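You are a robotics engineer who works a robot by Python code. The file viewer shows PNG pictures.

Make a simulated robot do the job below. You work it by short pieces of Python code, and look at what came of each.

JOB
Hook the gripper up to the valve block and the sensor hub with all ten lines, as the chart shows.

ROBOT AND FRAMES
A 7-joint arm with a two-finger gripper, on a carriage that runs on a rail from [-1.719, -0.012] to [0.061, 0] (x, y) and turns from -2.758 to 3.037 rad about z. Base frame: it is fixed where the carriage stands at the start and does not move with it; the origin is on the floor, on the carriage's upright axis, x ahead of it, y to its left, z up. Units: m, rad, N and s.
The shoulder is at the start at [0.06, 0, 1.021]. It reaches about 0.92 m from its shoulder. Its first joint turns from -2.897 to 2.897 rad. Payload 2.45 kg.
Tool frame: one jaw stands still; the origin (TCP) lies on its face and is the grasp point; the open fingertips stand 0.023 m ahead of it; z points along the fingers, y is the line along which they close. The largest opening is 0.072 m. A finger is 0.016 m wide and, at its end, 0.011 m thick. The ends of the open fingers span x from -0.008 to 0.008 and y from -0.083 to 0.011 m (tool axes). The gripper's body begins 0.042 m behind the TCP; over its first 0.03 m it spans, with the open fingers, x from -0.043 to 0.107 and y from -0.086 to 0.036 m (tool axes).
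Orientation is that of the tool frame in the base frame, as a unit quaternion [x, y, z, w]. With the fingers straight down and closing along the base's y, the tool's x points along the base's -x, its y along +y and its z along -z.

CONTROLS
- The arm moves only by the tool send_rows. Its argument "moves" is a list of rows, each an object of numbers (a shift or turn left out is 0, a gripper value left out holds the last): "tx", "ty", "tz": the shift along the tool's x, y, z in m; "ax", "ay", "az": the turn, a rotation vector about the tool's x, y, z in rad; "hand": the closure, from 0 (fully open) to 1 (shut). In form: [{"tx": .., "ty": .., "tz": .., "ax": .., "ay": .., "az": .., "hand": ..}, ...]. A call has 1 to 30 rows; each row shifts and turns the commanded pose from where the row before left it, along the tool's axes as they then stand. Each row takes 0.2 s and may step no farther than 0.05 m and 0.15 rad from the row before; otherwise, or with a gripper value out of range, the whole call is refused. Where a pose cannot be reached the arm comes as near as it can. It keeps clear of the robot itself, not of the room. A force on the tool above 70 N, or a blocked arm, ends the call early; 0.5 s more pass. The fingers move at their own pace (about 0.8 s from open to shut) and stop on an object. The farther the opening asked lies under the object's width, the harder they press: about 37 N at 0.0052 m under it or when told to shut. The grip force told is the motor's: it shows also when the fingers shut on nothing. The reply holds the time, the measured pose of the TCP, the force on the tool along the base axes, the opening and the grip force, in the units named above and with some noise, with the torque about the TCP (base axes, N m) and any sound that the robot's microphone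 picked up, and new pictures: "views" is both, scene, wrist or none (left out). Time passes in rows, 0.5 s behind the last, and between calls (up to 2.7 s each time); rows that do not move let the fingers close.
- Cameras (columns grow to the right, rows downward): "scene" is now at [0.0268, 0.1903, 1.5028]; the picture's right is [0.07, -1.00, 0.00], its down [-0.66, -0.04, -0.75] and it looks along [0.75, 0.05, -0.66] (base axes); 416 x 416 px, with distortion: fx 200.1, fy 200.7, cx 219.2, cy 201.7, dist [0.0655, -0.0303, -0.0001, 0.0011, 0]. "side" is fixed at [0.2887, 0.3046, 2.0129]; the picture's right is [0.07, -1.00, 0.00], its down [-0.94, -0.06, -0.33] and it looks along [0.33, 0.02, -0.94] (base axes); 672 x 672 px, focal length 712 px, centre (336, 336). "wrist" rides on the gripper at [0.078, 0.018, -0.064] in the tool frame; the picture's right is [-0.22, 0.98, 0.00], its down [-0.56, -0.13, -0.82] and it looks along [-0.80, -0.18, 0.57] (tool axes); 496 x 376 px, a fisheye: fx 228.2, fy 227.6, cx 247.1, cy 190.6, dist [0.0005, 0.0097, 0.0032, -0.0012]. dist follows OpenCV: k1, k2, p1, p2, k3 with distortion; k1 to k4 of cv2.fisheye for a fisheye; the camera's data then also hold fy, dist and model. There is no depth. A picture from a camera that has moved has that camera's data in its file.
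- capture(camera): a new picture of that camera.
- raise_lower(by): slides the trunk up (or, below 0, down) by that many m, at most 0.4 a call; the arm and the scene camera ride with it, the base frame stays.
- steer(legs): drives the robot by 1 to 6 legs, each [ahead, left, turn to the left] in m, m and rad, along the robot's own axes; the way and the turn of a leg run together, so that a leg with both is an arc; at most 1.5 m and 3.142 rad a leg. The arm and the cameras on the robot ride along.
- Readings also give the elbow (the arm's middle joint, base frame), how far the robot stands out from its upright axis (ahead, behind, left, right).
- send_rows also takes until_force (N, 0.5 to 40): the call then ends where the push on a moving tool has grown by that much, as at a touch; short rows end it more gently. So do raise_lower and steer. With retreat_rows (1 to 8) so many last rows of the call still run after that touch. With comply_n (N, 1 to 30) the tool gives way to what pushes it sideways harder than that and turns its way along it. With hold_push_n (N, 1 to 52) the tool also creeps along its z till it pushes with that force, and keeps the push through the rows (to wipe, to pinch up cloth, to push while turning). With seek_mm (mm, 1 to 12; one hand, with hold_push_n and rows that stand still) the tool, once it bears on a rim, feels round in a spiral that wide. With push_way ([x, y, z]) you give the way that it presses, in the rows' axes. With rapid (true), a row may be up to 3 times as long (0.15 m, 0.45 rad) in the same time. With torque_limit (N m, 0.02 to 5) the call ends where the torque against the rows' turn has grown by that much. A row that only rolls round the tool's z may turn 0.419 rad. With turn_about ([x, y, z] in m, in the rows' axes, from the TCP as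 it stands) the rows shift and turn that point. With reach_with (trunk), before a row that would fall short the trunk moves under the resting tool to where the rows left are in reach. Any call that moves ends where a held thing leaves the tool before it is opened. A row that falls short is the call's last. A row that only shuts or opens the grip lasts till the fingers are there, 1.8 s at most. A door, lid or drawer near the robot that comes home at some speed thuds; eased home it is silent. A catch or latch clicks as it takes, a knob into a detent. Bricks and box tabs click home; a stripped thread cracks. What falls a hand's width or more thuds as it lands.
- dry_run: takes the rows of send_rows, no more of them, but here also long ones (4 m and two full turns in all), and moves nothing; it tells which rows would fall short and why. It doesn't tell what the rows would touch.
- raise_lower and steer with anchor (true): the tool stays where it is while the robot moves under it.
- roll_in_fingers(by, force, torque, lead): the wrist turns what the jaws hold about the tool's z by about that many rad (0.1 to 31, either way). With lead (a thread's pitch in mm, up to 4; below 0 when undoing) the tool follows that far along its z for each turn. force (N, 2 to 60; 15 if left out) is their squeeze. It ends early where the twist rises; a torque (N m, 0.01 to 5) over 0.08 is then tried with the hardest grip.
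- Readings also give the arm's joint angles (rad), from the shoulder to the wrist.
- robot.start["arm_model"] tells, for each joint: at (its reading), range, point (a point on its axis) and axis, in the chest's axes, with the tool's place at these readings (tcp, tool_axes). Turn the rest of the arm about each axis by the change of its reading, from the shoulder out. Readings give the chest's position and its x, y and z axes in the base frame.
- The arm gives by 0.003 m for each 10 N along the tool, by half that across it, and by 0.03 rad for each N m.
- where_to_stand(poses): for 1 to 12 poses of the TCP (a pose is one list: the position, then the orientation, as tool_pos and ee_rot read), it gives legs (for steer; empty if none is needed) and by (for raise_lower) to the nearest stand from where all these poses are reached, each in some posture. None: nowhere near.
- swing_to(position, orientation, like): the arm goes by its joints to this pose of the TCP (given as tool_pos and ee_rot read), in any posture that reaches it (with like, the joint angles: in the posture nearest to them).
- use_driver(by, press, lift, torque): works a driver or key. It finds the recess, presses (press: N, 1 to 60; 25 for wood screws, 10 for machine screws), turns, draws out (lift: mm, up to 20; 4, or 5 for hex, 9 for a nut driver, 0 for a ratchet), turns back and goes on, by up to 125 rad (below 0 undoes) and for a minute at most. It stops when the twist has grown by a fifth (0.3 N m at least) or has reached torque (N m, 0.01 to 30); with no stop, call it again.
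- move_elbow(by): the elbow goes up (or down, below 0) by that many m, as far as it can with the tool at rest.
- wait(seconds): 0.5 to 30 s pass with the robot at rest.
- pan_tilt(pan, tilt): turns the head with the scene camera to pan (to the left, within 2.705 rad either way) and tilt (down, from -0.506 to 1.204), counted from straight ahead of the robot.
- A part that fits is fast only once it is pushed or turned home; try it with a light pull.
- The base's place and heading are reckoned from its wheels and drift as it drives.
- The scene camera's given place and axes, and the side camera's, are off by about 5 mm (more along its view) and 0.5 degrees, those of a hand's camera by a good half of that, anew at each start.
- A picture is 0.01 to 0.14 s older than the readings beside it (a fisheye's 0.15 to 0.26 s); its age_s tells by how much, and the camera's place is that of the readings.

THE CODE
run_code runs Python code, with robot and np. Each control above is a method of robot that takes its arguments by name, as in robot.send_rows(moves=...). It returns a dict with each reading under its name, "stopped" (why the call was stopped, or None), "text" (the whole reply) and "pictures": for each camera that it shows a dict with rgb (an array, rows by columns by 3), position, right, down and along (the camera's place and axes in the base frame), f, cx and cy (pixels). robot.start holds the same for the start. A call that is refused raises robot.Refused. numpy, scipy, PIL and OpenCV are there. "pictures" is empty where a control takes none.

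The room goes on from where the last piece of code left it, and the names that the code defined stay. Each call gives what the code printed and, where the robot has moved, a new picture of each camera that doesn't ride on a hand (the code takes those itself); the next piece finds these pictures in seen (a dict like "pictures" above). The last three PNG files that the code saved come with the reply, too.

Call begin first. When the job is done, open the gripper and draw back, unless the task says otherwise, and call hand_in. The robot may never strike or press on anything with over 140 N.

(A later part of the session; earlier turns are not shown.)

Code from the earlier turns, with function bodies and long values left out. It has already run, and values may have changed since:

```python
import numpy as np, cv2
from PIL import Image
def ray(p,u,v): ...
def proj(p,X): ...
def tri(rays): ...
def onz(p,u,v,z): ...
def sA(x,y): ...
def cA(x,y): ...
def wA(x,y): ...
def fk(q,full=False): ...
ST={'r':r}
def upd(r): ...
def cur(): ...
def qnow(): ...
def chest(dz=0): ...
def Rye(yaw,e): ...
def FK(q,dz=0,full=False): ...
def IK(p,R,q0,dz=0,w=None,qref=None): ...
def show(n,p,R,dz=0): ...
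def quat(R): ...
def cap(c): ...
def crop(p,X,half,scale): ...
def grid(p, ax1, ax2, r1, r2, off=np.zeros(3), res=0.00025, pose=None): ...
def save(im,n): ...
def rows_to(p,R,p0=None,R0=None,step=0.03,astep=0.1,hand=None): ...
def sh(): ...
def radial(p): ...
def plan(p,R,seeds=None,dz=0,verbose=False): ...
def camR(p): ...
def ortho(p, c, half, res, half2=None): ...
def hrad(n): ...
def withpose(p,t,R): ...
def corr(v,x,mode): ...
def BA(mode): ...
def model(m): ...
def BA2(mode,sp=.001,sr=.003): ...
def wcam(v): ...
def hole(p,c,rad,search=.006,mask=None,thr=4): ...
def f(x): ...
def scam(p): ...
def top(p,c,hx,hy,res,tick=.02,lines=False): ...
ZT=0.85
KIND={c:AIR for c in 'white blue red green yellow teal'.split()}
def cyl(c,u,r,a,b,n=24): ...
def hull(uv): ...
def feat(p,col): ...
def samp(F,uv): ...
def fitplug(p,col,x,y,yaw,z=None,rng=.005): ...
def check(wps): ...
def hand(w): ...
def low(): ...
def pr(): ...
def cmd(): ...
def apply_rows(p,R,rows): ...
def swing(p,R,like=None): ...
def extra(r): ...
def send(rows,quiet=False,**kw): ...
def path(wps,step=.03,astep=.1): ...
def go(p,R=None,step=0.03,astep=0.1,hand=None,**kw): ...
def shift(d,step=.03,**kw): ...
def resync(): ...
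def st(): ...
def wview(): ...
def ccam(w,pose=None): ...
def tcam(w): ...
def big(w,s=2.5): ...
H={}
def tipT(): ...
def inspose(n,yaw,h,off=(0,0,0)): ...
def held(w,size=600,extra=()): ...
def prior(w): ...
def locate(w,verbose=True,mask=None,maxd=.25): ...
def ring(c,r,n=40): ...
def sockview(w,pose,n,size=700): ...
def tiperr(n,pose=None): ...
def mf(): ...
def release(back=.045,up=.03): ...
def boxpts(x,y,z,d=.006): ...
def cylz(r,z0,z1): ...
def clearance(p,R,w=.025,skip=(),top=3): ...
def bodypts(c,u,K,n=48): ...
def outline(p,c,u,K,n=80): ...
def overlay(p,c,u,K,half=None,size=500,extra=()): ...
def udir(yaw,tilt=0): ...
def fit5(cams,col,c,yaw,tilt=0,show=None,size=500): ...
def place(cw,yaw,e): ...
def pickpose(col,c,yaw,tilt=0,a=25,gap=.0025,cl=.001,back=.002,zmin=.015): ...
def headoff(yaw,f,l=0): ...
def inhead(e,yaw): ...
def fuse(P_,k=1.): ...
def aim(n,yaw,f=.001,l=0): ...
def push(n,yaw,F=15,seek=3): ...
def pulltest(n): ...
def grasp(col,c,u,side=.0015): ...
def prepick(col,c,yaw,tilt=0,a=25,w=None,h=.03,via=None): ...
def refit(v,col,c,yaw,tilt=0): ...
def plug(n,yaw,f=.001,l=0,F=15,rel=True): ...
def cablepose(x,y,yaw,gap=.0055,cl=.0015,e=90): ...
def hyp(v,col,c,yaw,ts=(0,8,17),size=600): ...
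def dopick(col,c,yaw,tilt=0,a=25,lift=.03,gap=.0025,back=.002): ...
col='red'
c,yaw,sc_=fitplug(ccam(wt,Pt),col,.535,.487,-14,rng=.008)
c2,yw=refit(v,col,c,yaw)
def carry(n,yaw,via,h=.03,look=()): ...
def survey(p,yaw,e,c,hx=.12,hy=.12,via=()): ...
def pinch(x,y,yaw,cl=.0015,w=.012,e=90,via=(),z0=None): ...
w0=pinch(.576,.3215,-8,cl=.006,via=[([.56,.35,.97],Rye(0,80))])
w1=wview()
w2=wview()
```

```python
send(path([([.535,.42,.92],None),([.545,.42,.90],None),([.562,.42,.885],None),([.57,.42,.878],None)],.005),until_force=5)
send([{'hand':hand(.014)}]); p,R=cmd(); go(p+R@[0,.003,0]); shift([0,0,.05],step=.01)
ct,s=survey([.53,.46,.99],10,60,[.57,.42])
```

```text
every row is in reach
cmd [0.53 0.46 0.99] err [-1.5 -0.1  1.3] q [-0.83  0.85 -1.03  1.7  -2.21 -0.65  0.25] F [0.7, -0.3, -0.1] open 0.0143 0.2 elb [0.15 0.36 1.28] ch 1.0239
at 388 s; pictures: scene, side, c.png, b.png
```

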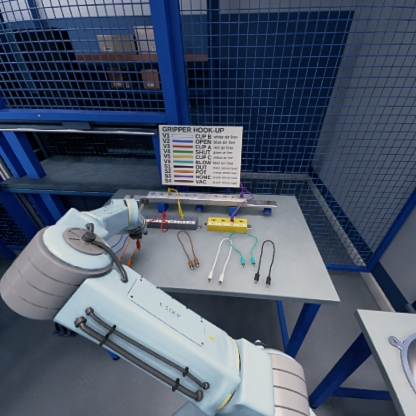

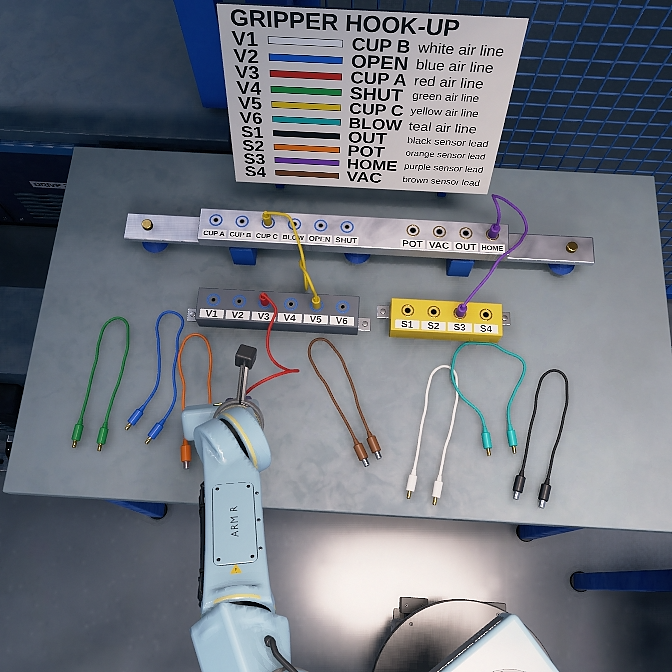

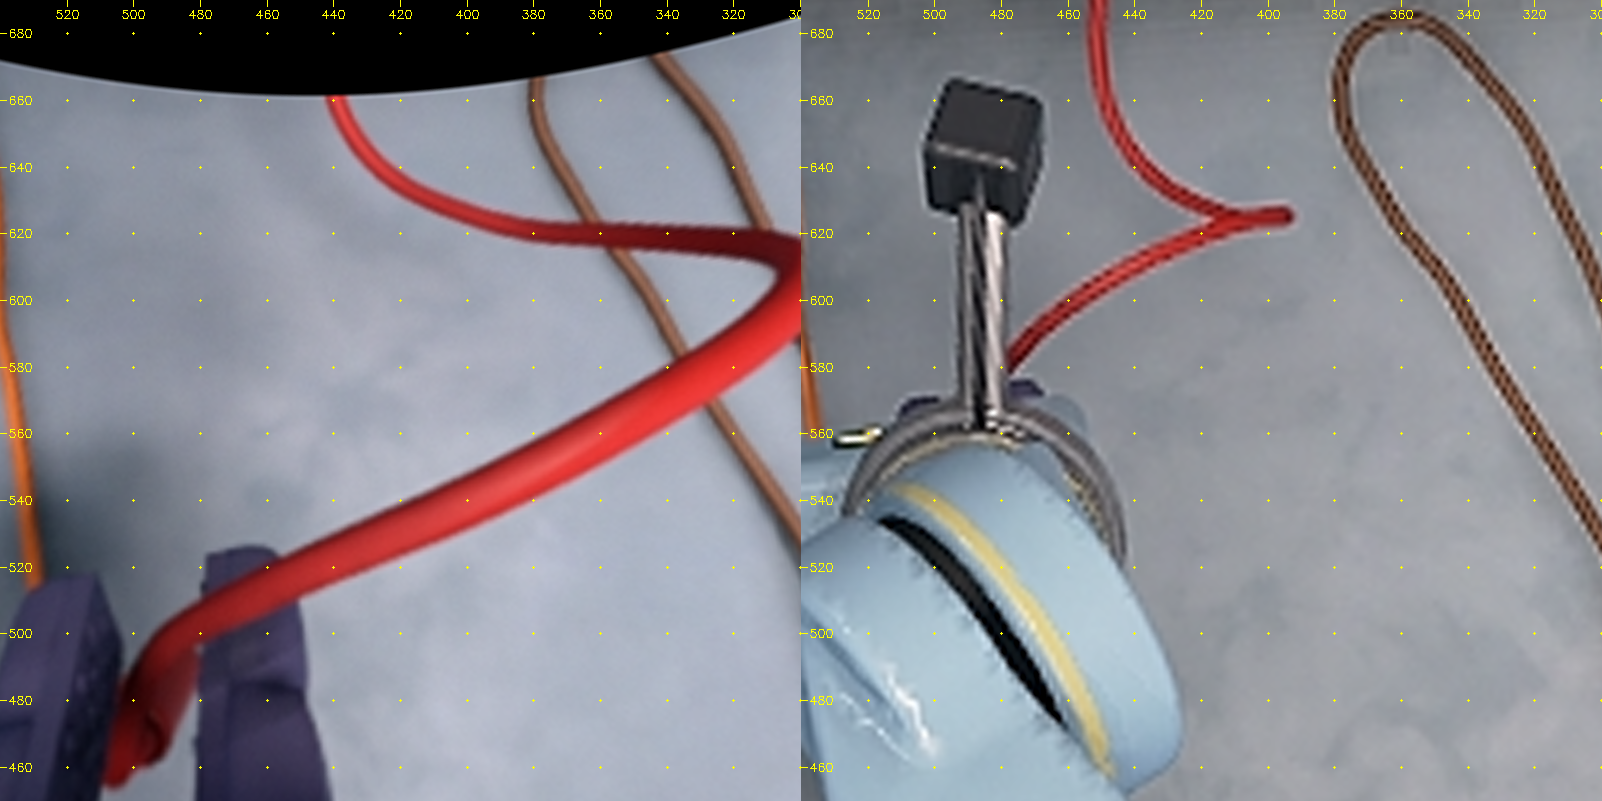

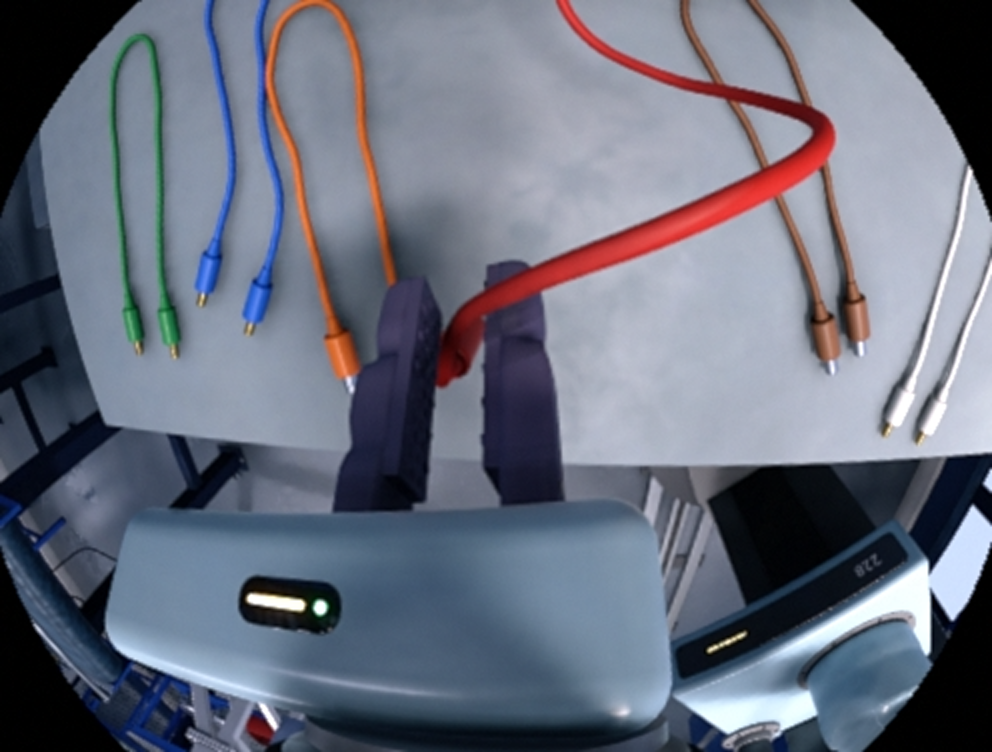

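```python
send([{'hand':1.}]); send([{}]); print(ST['r']['opening']); w0=wview()
send(path([([.52,.44,.955],Rye(-10,80)),([.52,.435,.93],Rye(-15,85))],.008,.06),until_force=6); w1=wview()
send(path([([.535,.43,.905],None),([.555,.425,.888],None),([.565,.422,.88],None)],.005),until_force=5); w2=wview(); st()
save(np.hstack([big(x,1.3) for x in (w0,w1,w2)]),'a.png')
```

```text
0.0036
cmd [0.565 0.422 0.88 ] err [ 1.  -0.5 -1.1] q [-0.5   1.04 -0.86  1.48 -2.01 -1.11  0.7 ] F [-0.3, 0.1, 1.1] open 0.0033 37.1 elb [0.27 0.36 1.21] ch 1.0239
at 402 s; pictures: scene, side, a.png
```

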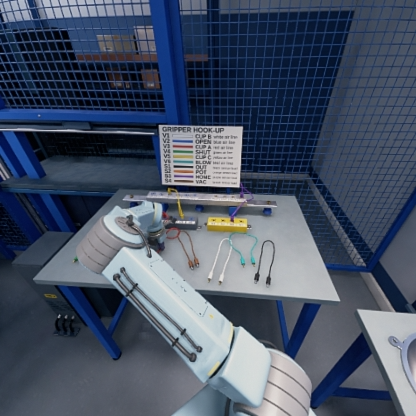

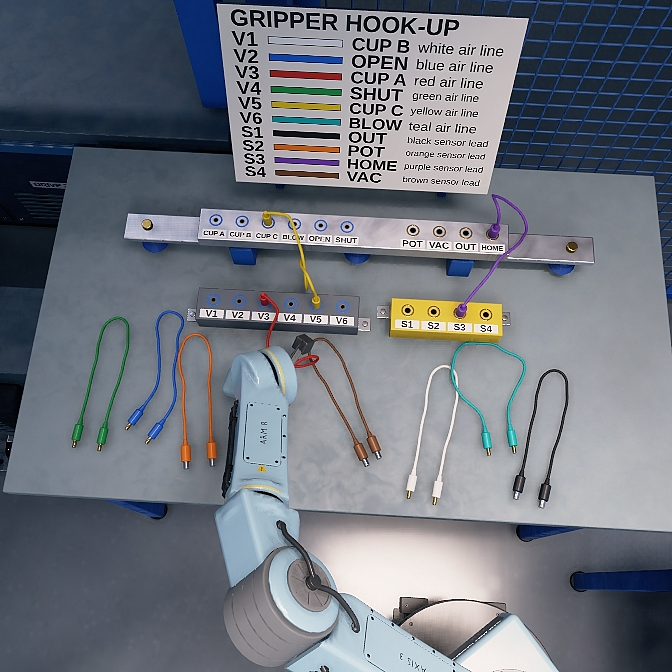

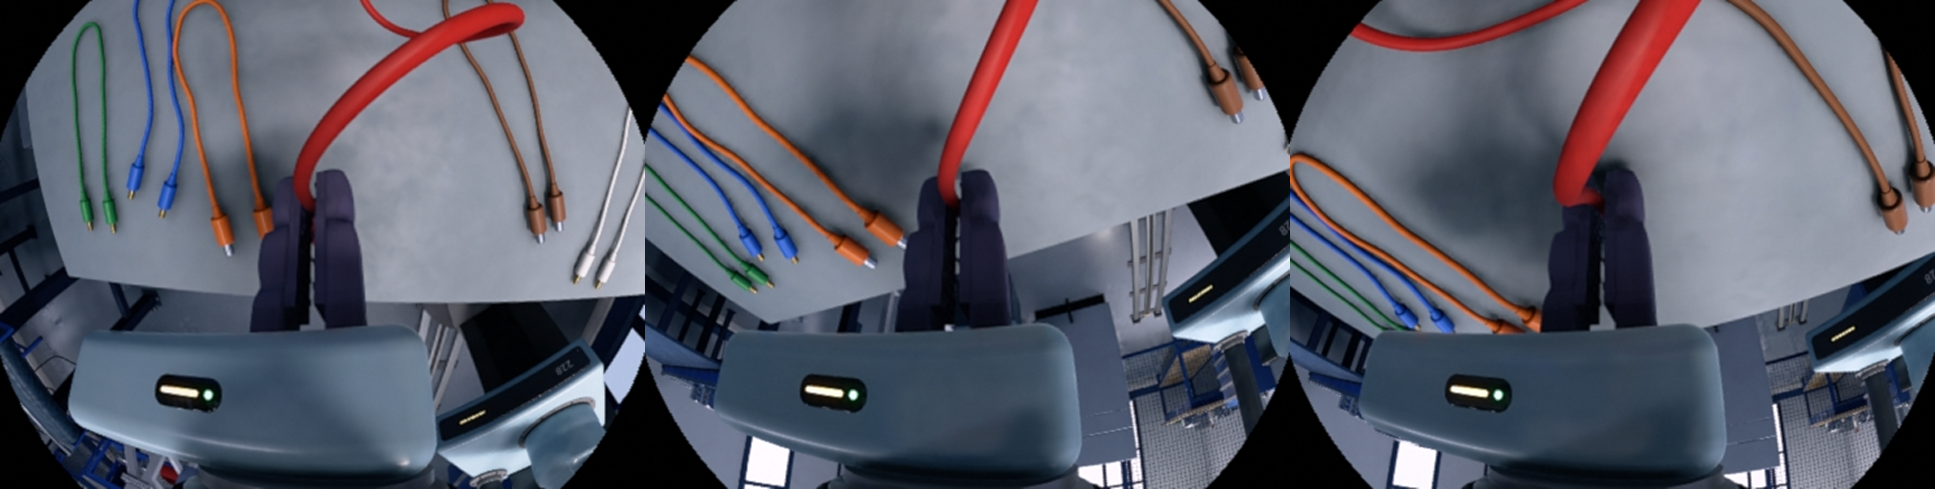

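```python
send([{'hand':hand(.045)}]); p,R=cmd(); go(p+R@[0,.012,0],step=.005); w0=wview(); shift([0,0,.03],step=.006); w1=wview(); shift([0,0,.04],step=.008); w2=wview()
save(np.hstack([big(x,1.3) for x in (w0,w1,w2)]),'a.png')
```

```text
at 409 s; pictures: scene, side, a.png
```

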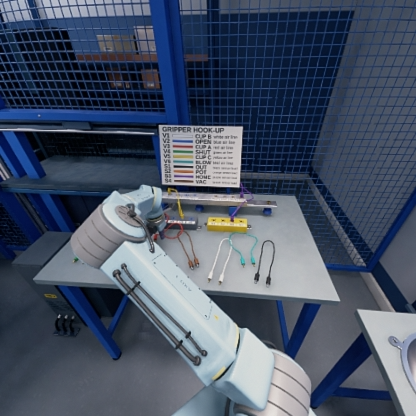

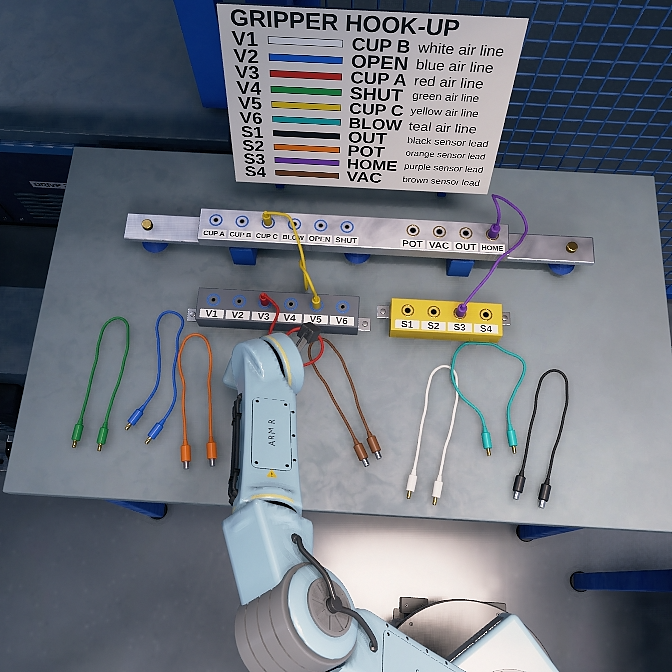

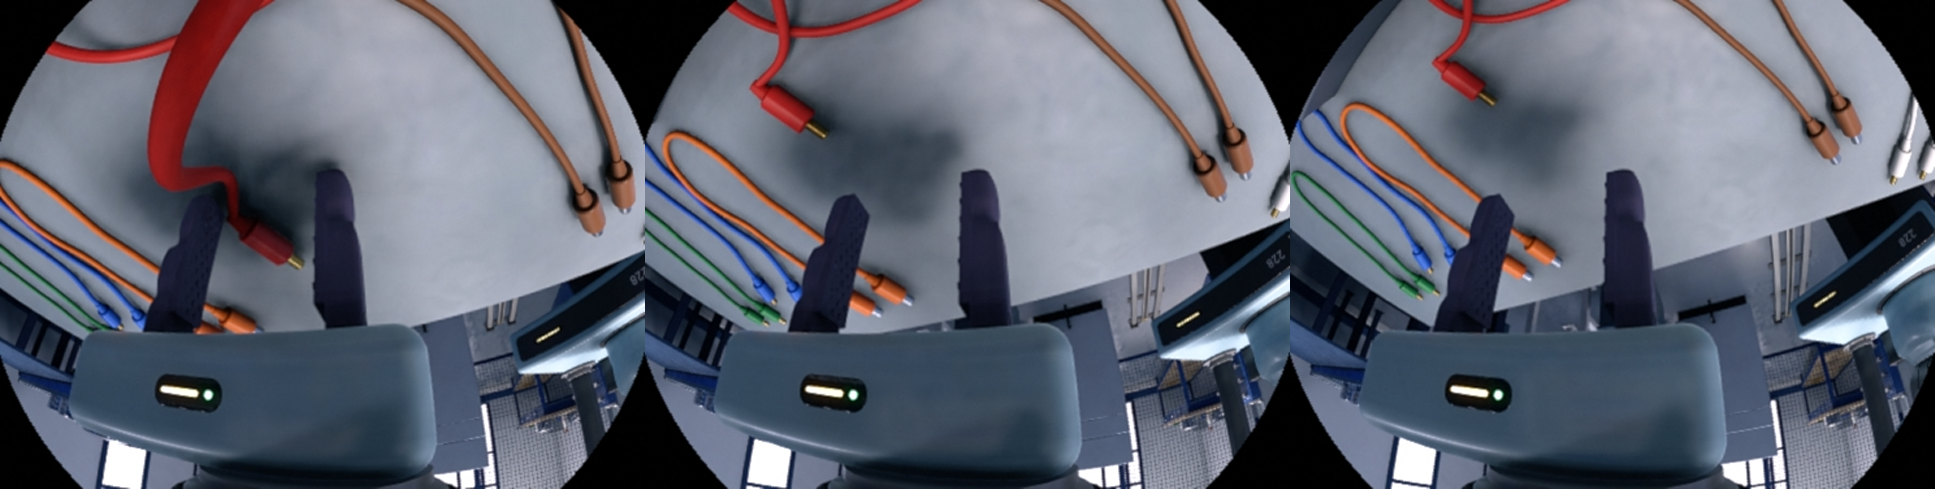

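```python
send([{'hand':hand(.022)}])
ct,s=survey([.60,.51,1.0],15,50,[.63,.44],.1,.1)
```

```text
every row is in reach
cmd [0.6  0.51 1.  ] err [ 0.6 -0.4  0.2] q [-0.71  0.96 -1.01  1.47 -2.15 -0.56  0.15] F [-0.6, 0.1, 0.2] open 0.022 0.1 elb [0.2  0.37 1.24] ch 1.0239
at 412 s; pictures: scene, side, c.png, b.png
```

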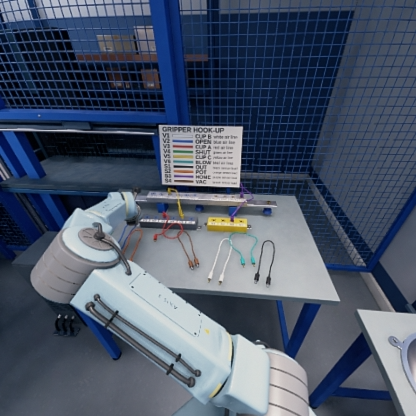

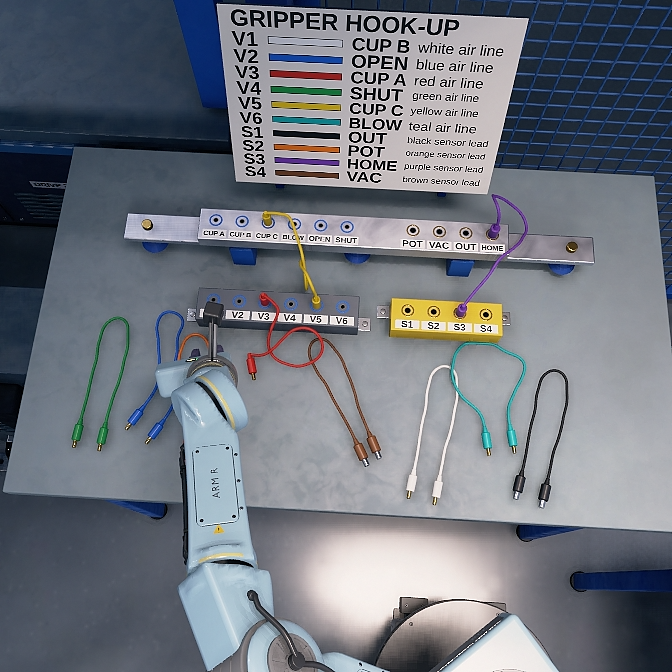

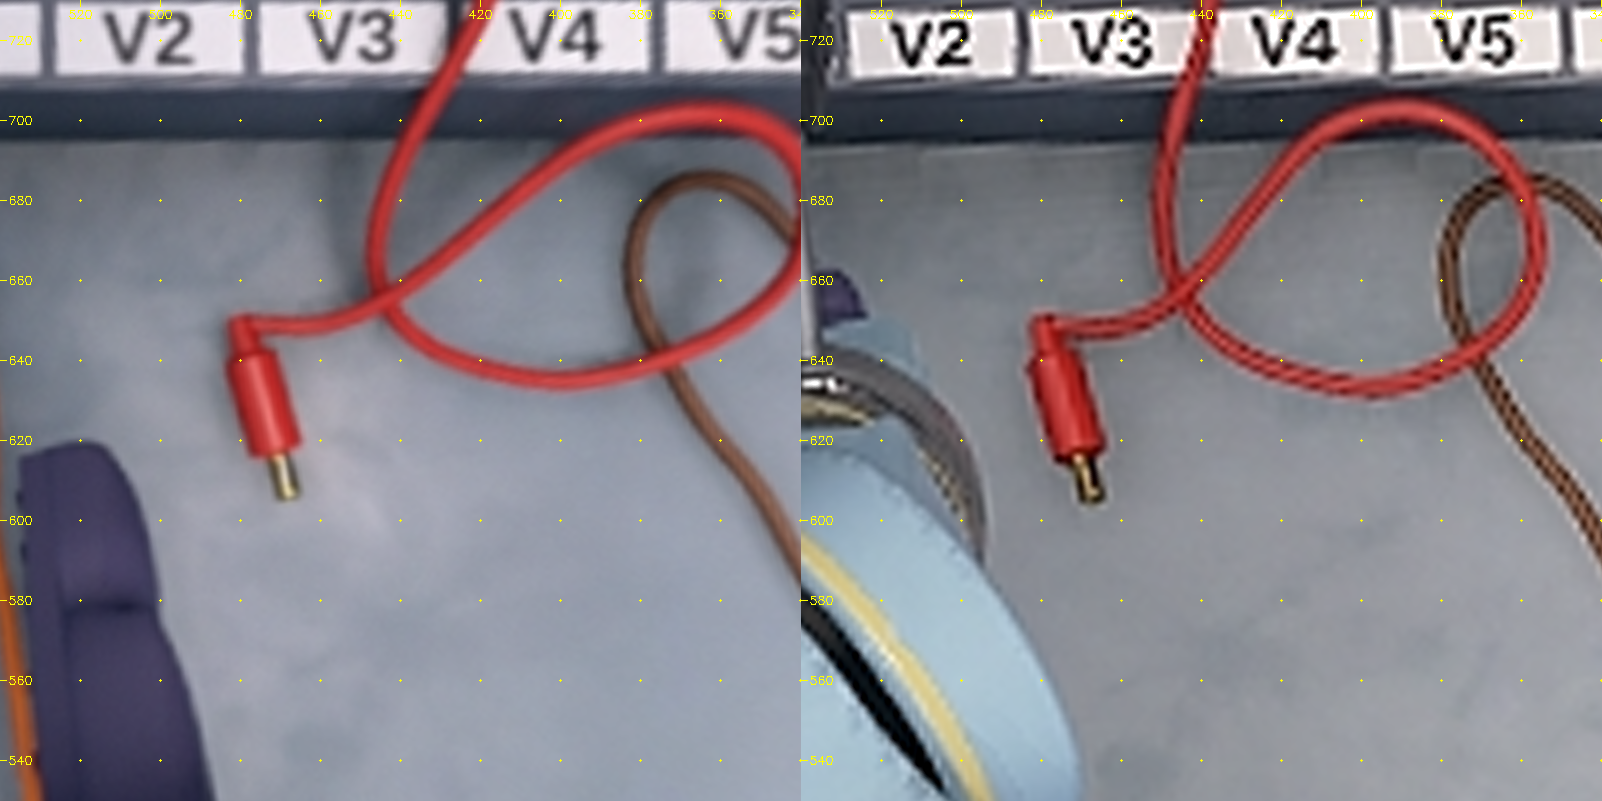

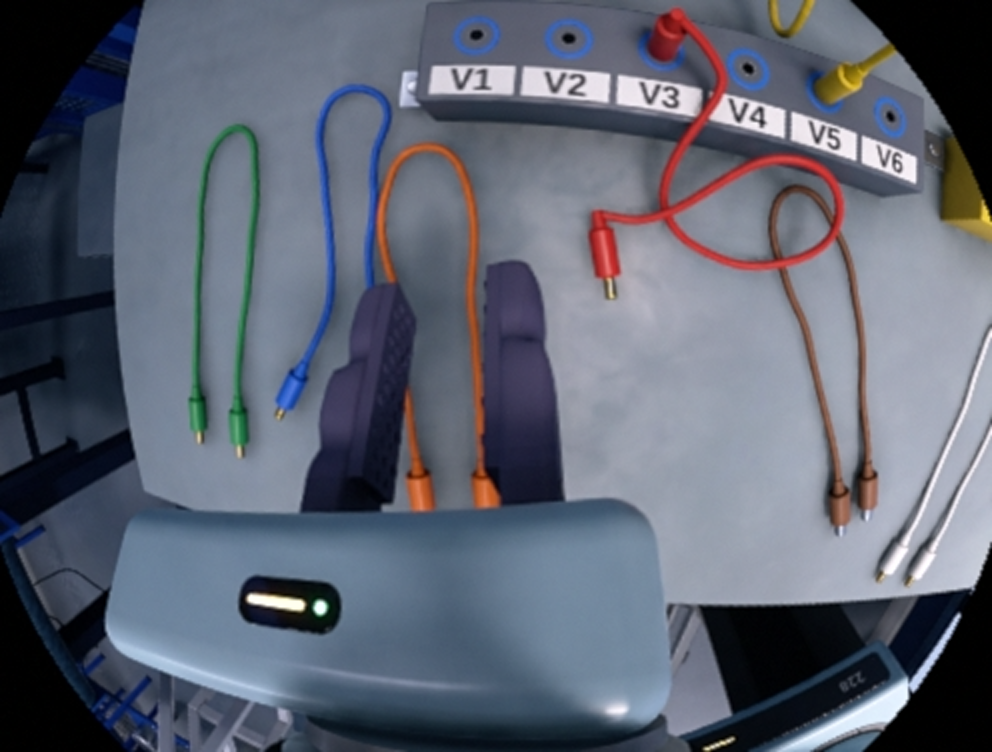

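```python
col='red'; c,yaw,_=fitplug(ct,col,.629,.474,14); print(c,yaw,fitplug(s,col,.629,.474,14))
def relocate(col,c,yaw,tgt,tyaw,a=0,tilt=0,via=None,mid=(),back=.002,lift=.02):
    v=prepick(col,c,yaw,tilt,a=a,via=via); c2,yw=refit(v,col,c,yaw)
    if np.linalg.norm(c2-c)<.003: c=(c+c2)/2
    if not dopick(col,c,yaw,tilt,a=a,lift=lift,back=back): return None
    def pl(x,y,z,yw):
        R=Rye(yw,90+H['a']); return np.array([x,y,z])-R@H['c'],R
    r_=KIND[col]['r']
    send(path([pl(*m) for m in mid]+[pl(tgt[0],tgt[1],ZT+r_+.012,tyaw)],.012,.07))
    go(*pl(tgt[0],tgt[1],ZT+r_+.0003,tyaw),step=.002,until_force=3)
    send([{'hand':hand(2*r_+.009)}]); p,R=cmd(); go(p+R@[0,.003,0]); shift([0,0,.035],step=.008)
    v=wview(); c=np.array([tgt[0],tgt[1],ZT+r_]); c2,yw,sc=fitplug(ccam(v),col,c[0],c[1],tyaw,rng=.006); print('laid',c2,yw,sc)
    save(np.hstack([big(v,2),overlay(ccam(v),c2,udir(yw),KIND[col],size=752)]),'b.png'); return c2,yw
res=relocate(col,c,yaw,(.515,.44),10,via=[([.60,.48,.98],Rye(14,80))])
```

```text
[0.6295 0.4744 0.857 ] 15.832176176055503 (array([0.6285, 0.4738, 0.857 ]), np.float64(16.038890437951018), np.float64(0.5753990837953478))
clear [(4.0, 'cam', 'V3'), (41.5, 'housing', 'valve'), (44.0, 'cam', 'valve')]
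every row is in reach
cmd [0.634  0.4658 0.904 ] err [ 0.2 -0.7  0.8] q [-0.27  1.14 -0.71  0.96 -2.03 -1.47  0.5 ] F [1.2, 0.1, 0.8] open 0.022 0.1 elb [0.35 0.34 1.16] ch 1.0239
refit [-1.1 -1.   0. ] 15.9 0.408
cmd [0.6335 0.4653 0.874 ] err [ 1.2 -0.1  0.1] q [-0.27  1.19 -0.71  0.98 -2.02 -1.41  0.46] F [-0.1, 0.5, 0.0] open 0.022 0.0 elb [0.35 0.34 1.15] ch 1.0239
open 0.0123 36.8 [-0.4, -0.1, -0.4]
held [-0.002 -0.007  0.017] 0.0
laid [0.5148 0.446  0.857 ] 16.12916455526448 0.49679876312350474
at 429 s; pictures: scene, side, a.png, b.png
```

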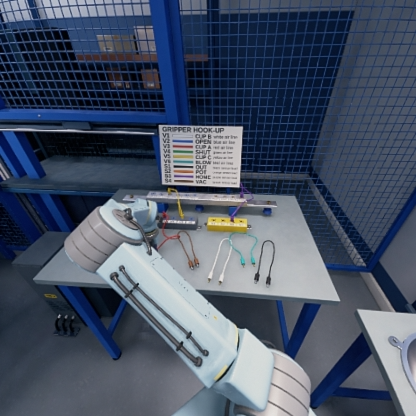

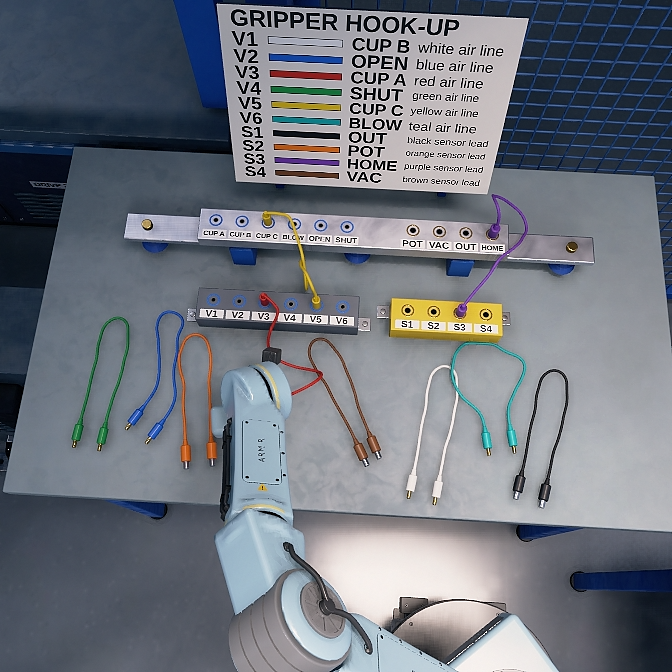

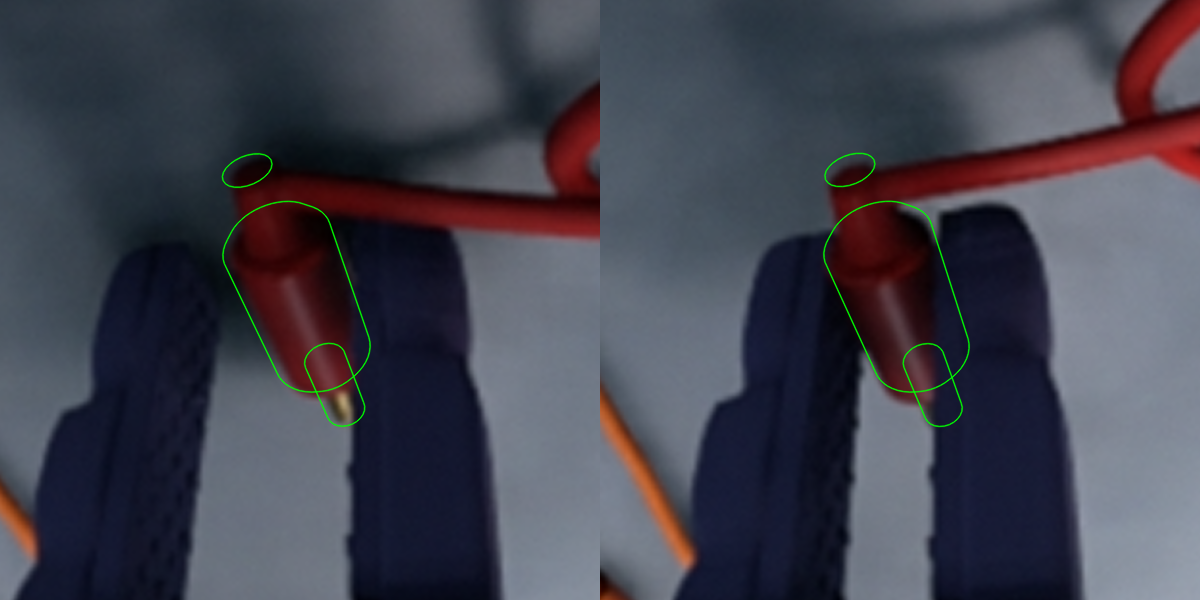

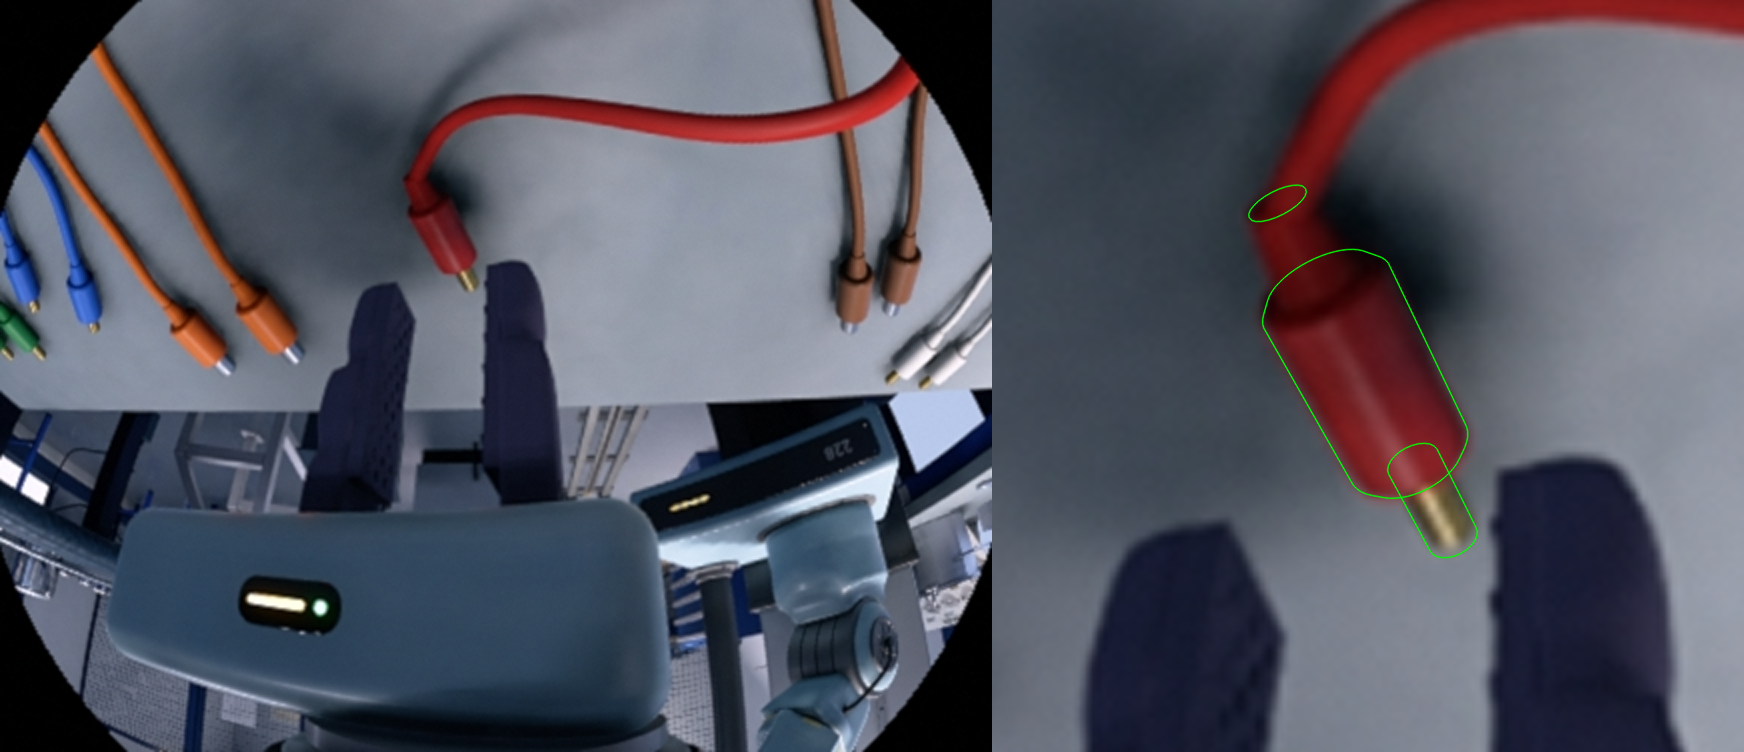

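```python
c,yaw=res
v=prepick(col,c,yaw,a=21); c2,yw=refit(v,col,c,yaw)
if dopick(col,(c+c2)/2,(yaw+yw)/2,a=21):
    carry('CUPA',22,[([.56,.45,1.02],Rye(15,85)),([.67,.46,1.16],Rye(18,45)),([.77,.50,1.15],Rye(22,25)),inspose('CUPA',22,.08)],h=.035,look=(2,))
```

```text
clear [(42.7, 'cam', 'valve'), (45.5, 'cam', 'table'), (57.8, 'housing', 'table')]
every row is in reach
cmd [0.5262 0.4394 0.9053] err [-1.1  1.7 -0.7] q [-0.33  1.03 -0.62  1.22 -1.99 -1.72  0.58] F [-0.6, -0.4, -0.4] open 0.0225 0.0 elb [0.31 0.34 1.2 ] ch 1.0239
refit [-0.5 -0.9  0. ] 16.4 0.447
cmd [0.5259 0.439  0.8753] err [-0.1  0.6  0.3] q [-0.33  1.08 -0.62  1.24 -1.99 -1.66  0.54] F [0.2, -0.3, -0.1] open 0.0225 0.5 elb [0.32 0.34 1.19] ch 1.024
open 0.0124 36.8 [0.4, 0.6, 0.1]
held [-0.0019 -0.007   0.0204] 21.0
clear [(6.3, 'fix', 'bar'), (6.3, 'mov', 'bar'), (20.6, 'housing', 'bar')]
every row is in reach
cmd [0.8372 0.5332 1.019 ] err [-0.1  0.7 -0.9] q [-0.18  1.35 -1.02  0.58 -2.05 -0.32  0.05] F [0.9, -0.9, 1.3] open 0.0124 37.0 elb [0.39 0.32 1.09] ch 1.024
locate ['V4', 'CUPB', 'BLOW', 'OPEN'] [0.09 0.09 0.29 0.32] true-cmd [-0.7 -0.3 -0.2] [-4.8  3.2 -2.3]
[-0.9 -0.2 34.7]
at 448 s; pictures: scene, side, a.png
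```

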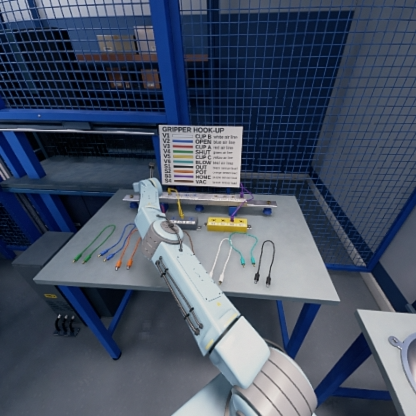

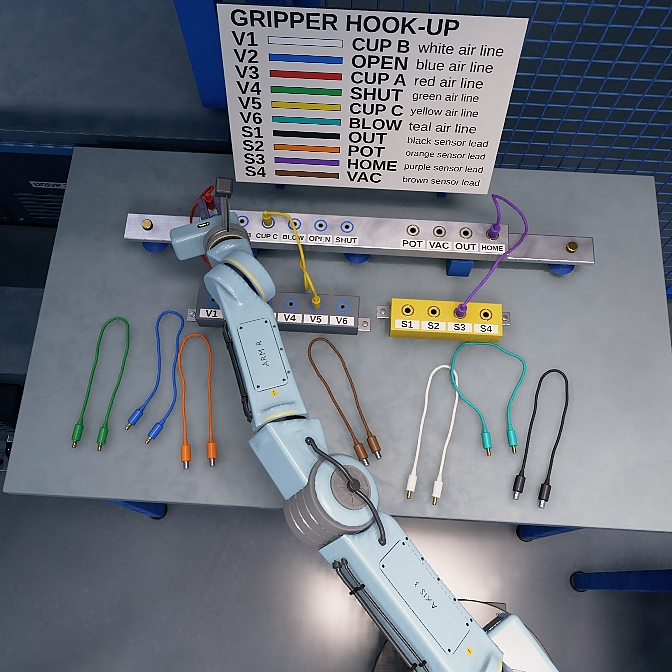

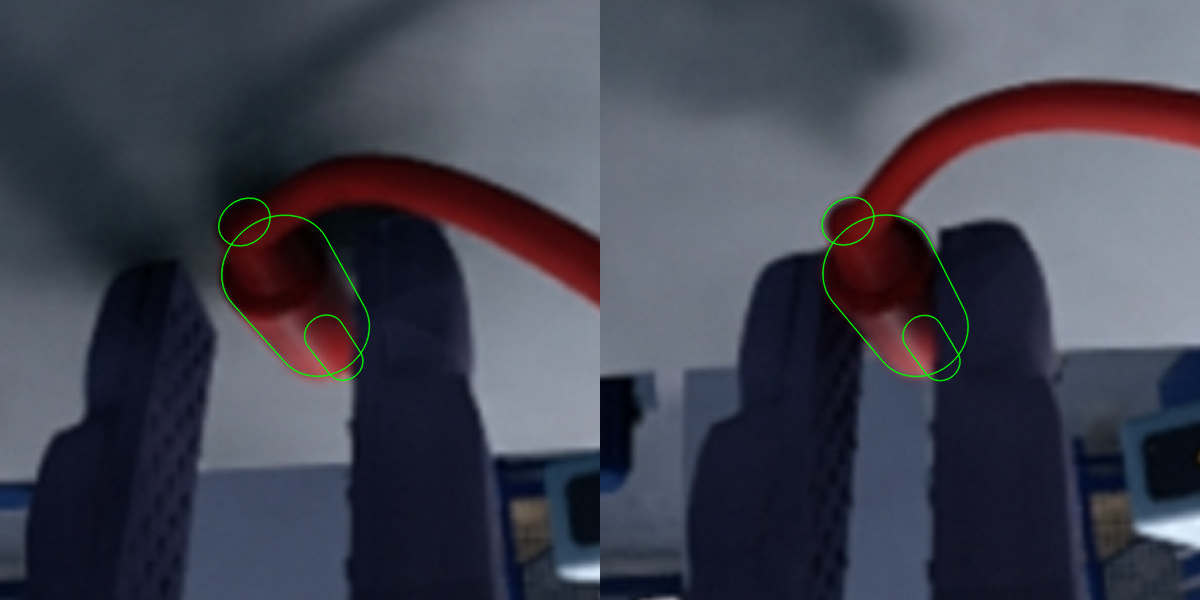

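```python
_save=lambda im,n: Image.fromarray(im).save(n)
def save(im,n):
    k=min(1,1900/im.shape[1],1400/im.shape[0])
    if k<1: im=cv2.resize(im,None,fx=k,fy=k,interpolation=cv2.INTER_AREA)
    Image.fromarray(im).save(n)
save(np.array(Image.open('b.png')),'c.png')
```

```text
at 448 s; pictures: c.png
```

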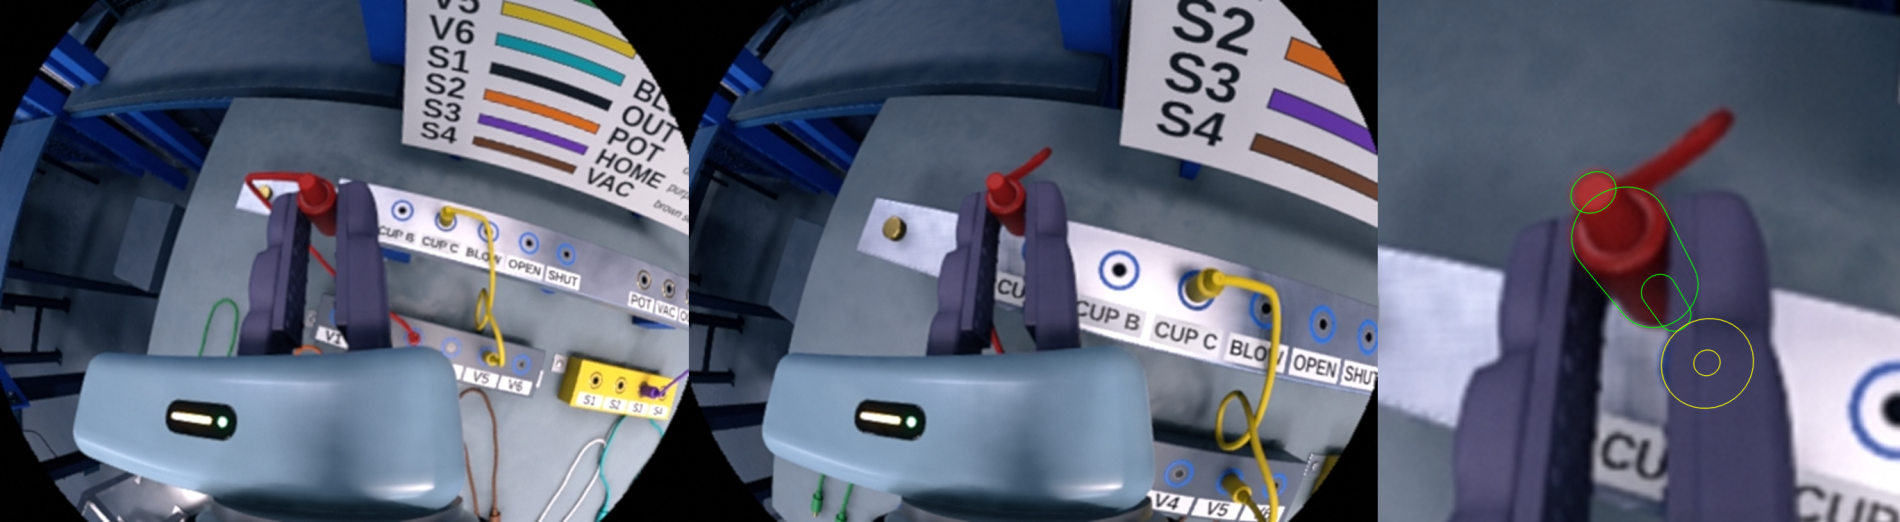

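```python
if plug('CUPA',22,f=.0009):
    go([.70,.47,1.11],Rye(18,40)); w=wview(); save(big(w,2.5),'b.png'); st()
```

```text
locate ['V4', 'CUPB', 'BLOW'] [0.05 0.04 0.06] true-cmd [ 0.5 -0.1  0.5] [ 4.4  3.  -1.2]
locate ['V4', 'CUPB', 'BLOW'] [0.04 0.04 0.06] true-cmd [ 0.5 -0.2  0.1] [-2.1 -3.1 -1.6]
touch [-0.9 -0.4 -1.8] [-2.4, -2.3, 0.4] stopped in row 7: the force on the tool 
  > the tool went since the first touch: [-0.0018, -0.0012, -0.0091] | heard: snap | stopped in row 10: it sank and bears again, or is held from two sides; the commanded pose is now the measured one
seated [  0.4   0.1 -11.5] [  1.1  -0.9 -12.2] snap True
cmd [0.8365 0.5314 0.9703] err [0.  0.1 0. ] q [-0.17  1.36 -0.79  0.68 -2.04 -0.03 -0.27] F [-2.8, -3.5, 1.9] open 0.0124 37.0 elb [0.39 0.33 1.08] ch 1.0239
pull [-2.17 -3.33  2.43] -> [ 0.33  0.   -7.68] after 4 mm; tip z -12.2 -12.1 HOLDS
cmd [0.7976 0.5125 1.0158] err [ 1.5  1.8 -0.5] q [-0.12  1.07 -0.35  1.03 -2.44  0.24 -0.42] F [0.0, 1.5, 0.1] open 0.0213 0.0 elb [0.37 0.3  1.18] ch 1.0229
cmd [0.7  0.47 1.11] err [-0.8 -0.2 -1.9] q [-0.49  0.88 -0.97  1.27 -2.16 -0.55 -0.03] F [-0.5, 0.0, 0.2] open 0.0213 0.0 elb [0.26 0.33 1.26] ch 1.0229
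at 471 s; pictures: scene, side, a.png, b.png
```

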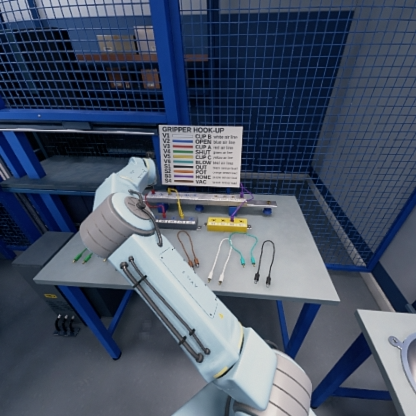

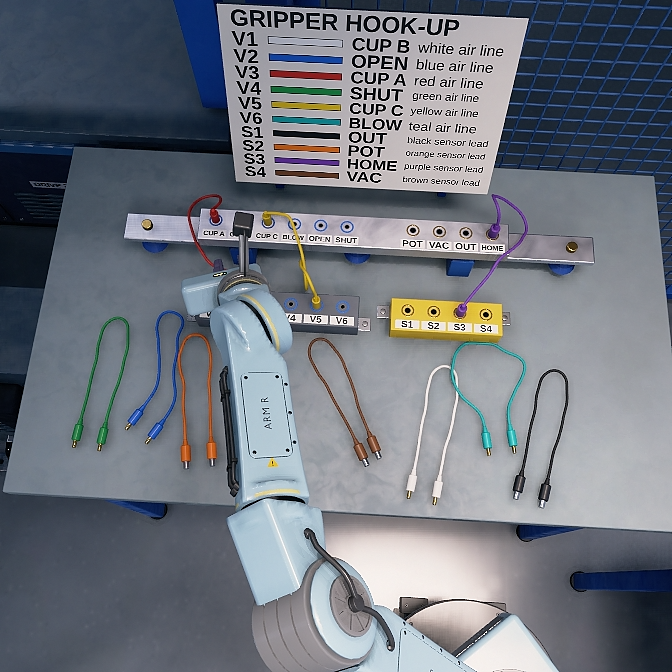

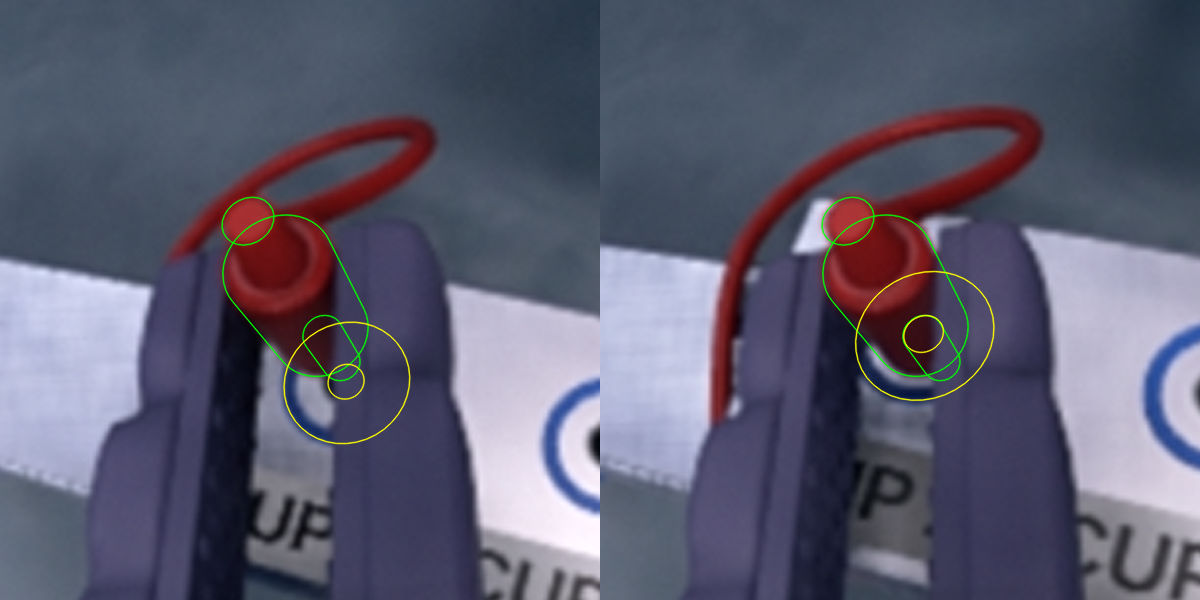

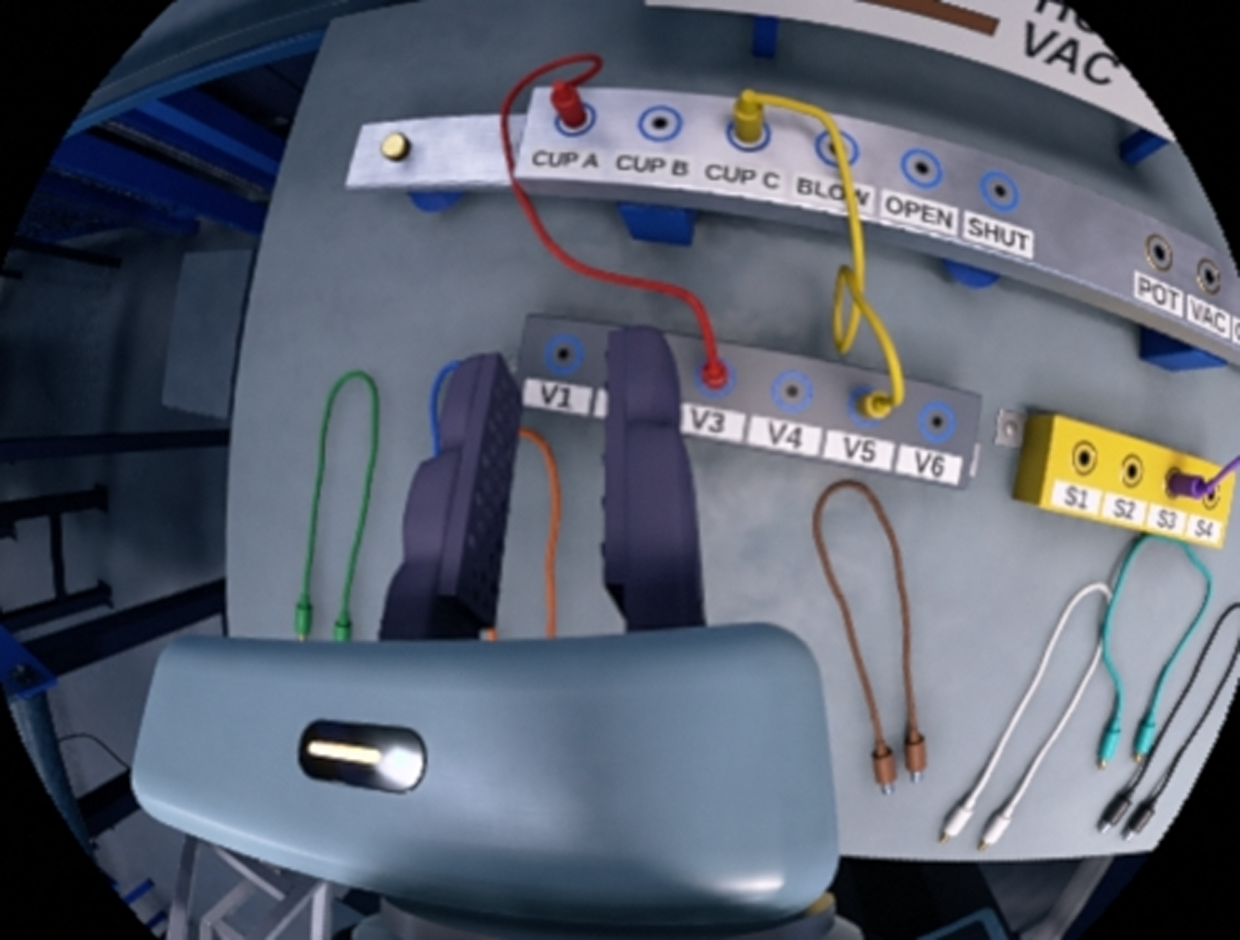

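```python
wa=w; Pa=locate(wa,maxd=.35)
go([.78,.46,1.06],Rye(15,40)); wb=wview(); Pb=locate(wb,maxd=.35); s=scam(cap('side'))
save(np.hstack([top(x,[.82,.41,.953],.075,.075,.00025,.01) for x in (ccam(wa,Pa),ccam(wb,Pb),scam(seen['side']))]),'a.png'); save(big(wb,2),'b.png')
```

```text
locate ['V4', 'V6', 'CUPB', 'OPEN', 'SHUT'] [0.09 0.08 0.05 0.06 0.07] true-cmd [-1.4 -0.4 -1.6] [ 4.3 -5.6 -2. ]
locate ['CUPB', 'OPEN', 'SHUT'] [0.01 0.06 0.05] true-cmd [-2.6  0.1 -1.9] [ 2.7 -4.7  1.7]
at 473 s; pictures: scene, side, a.png, b.png
```

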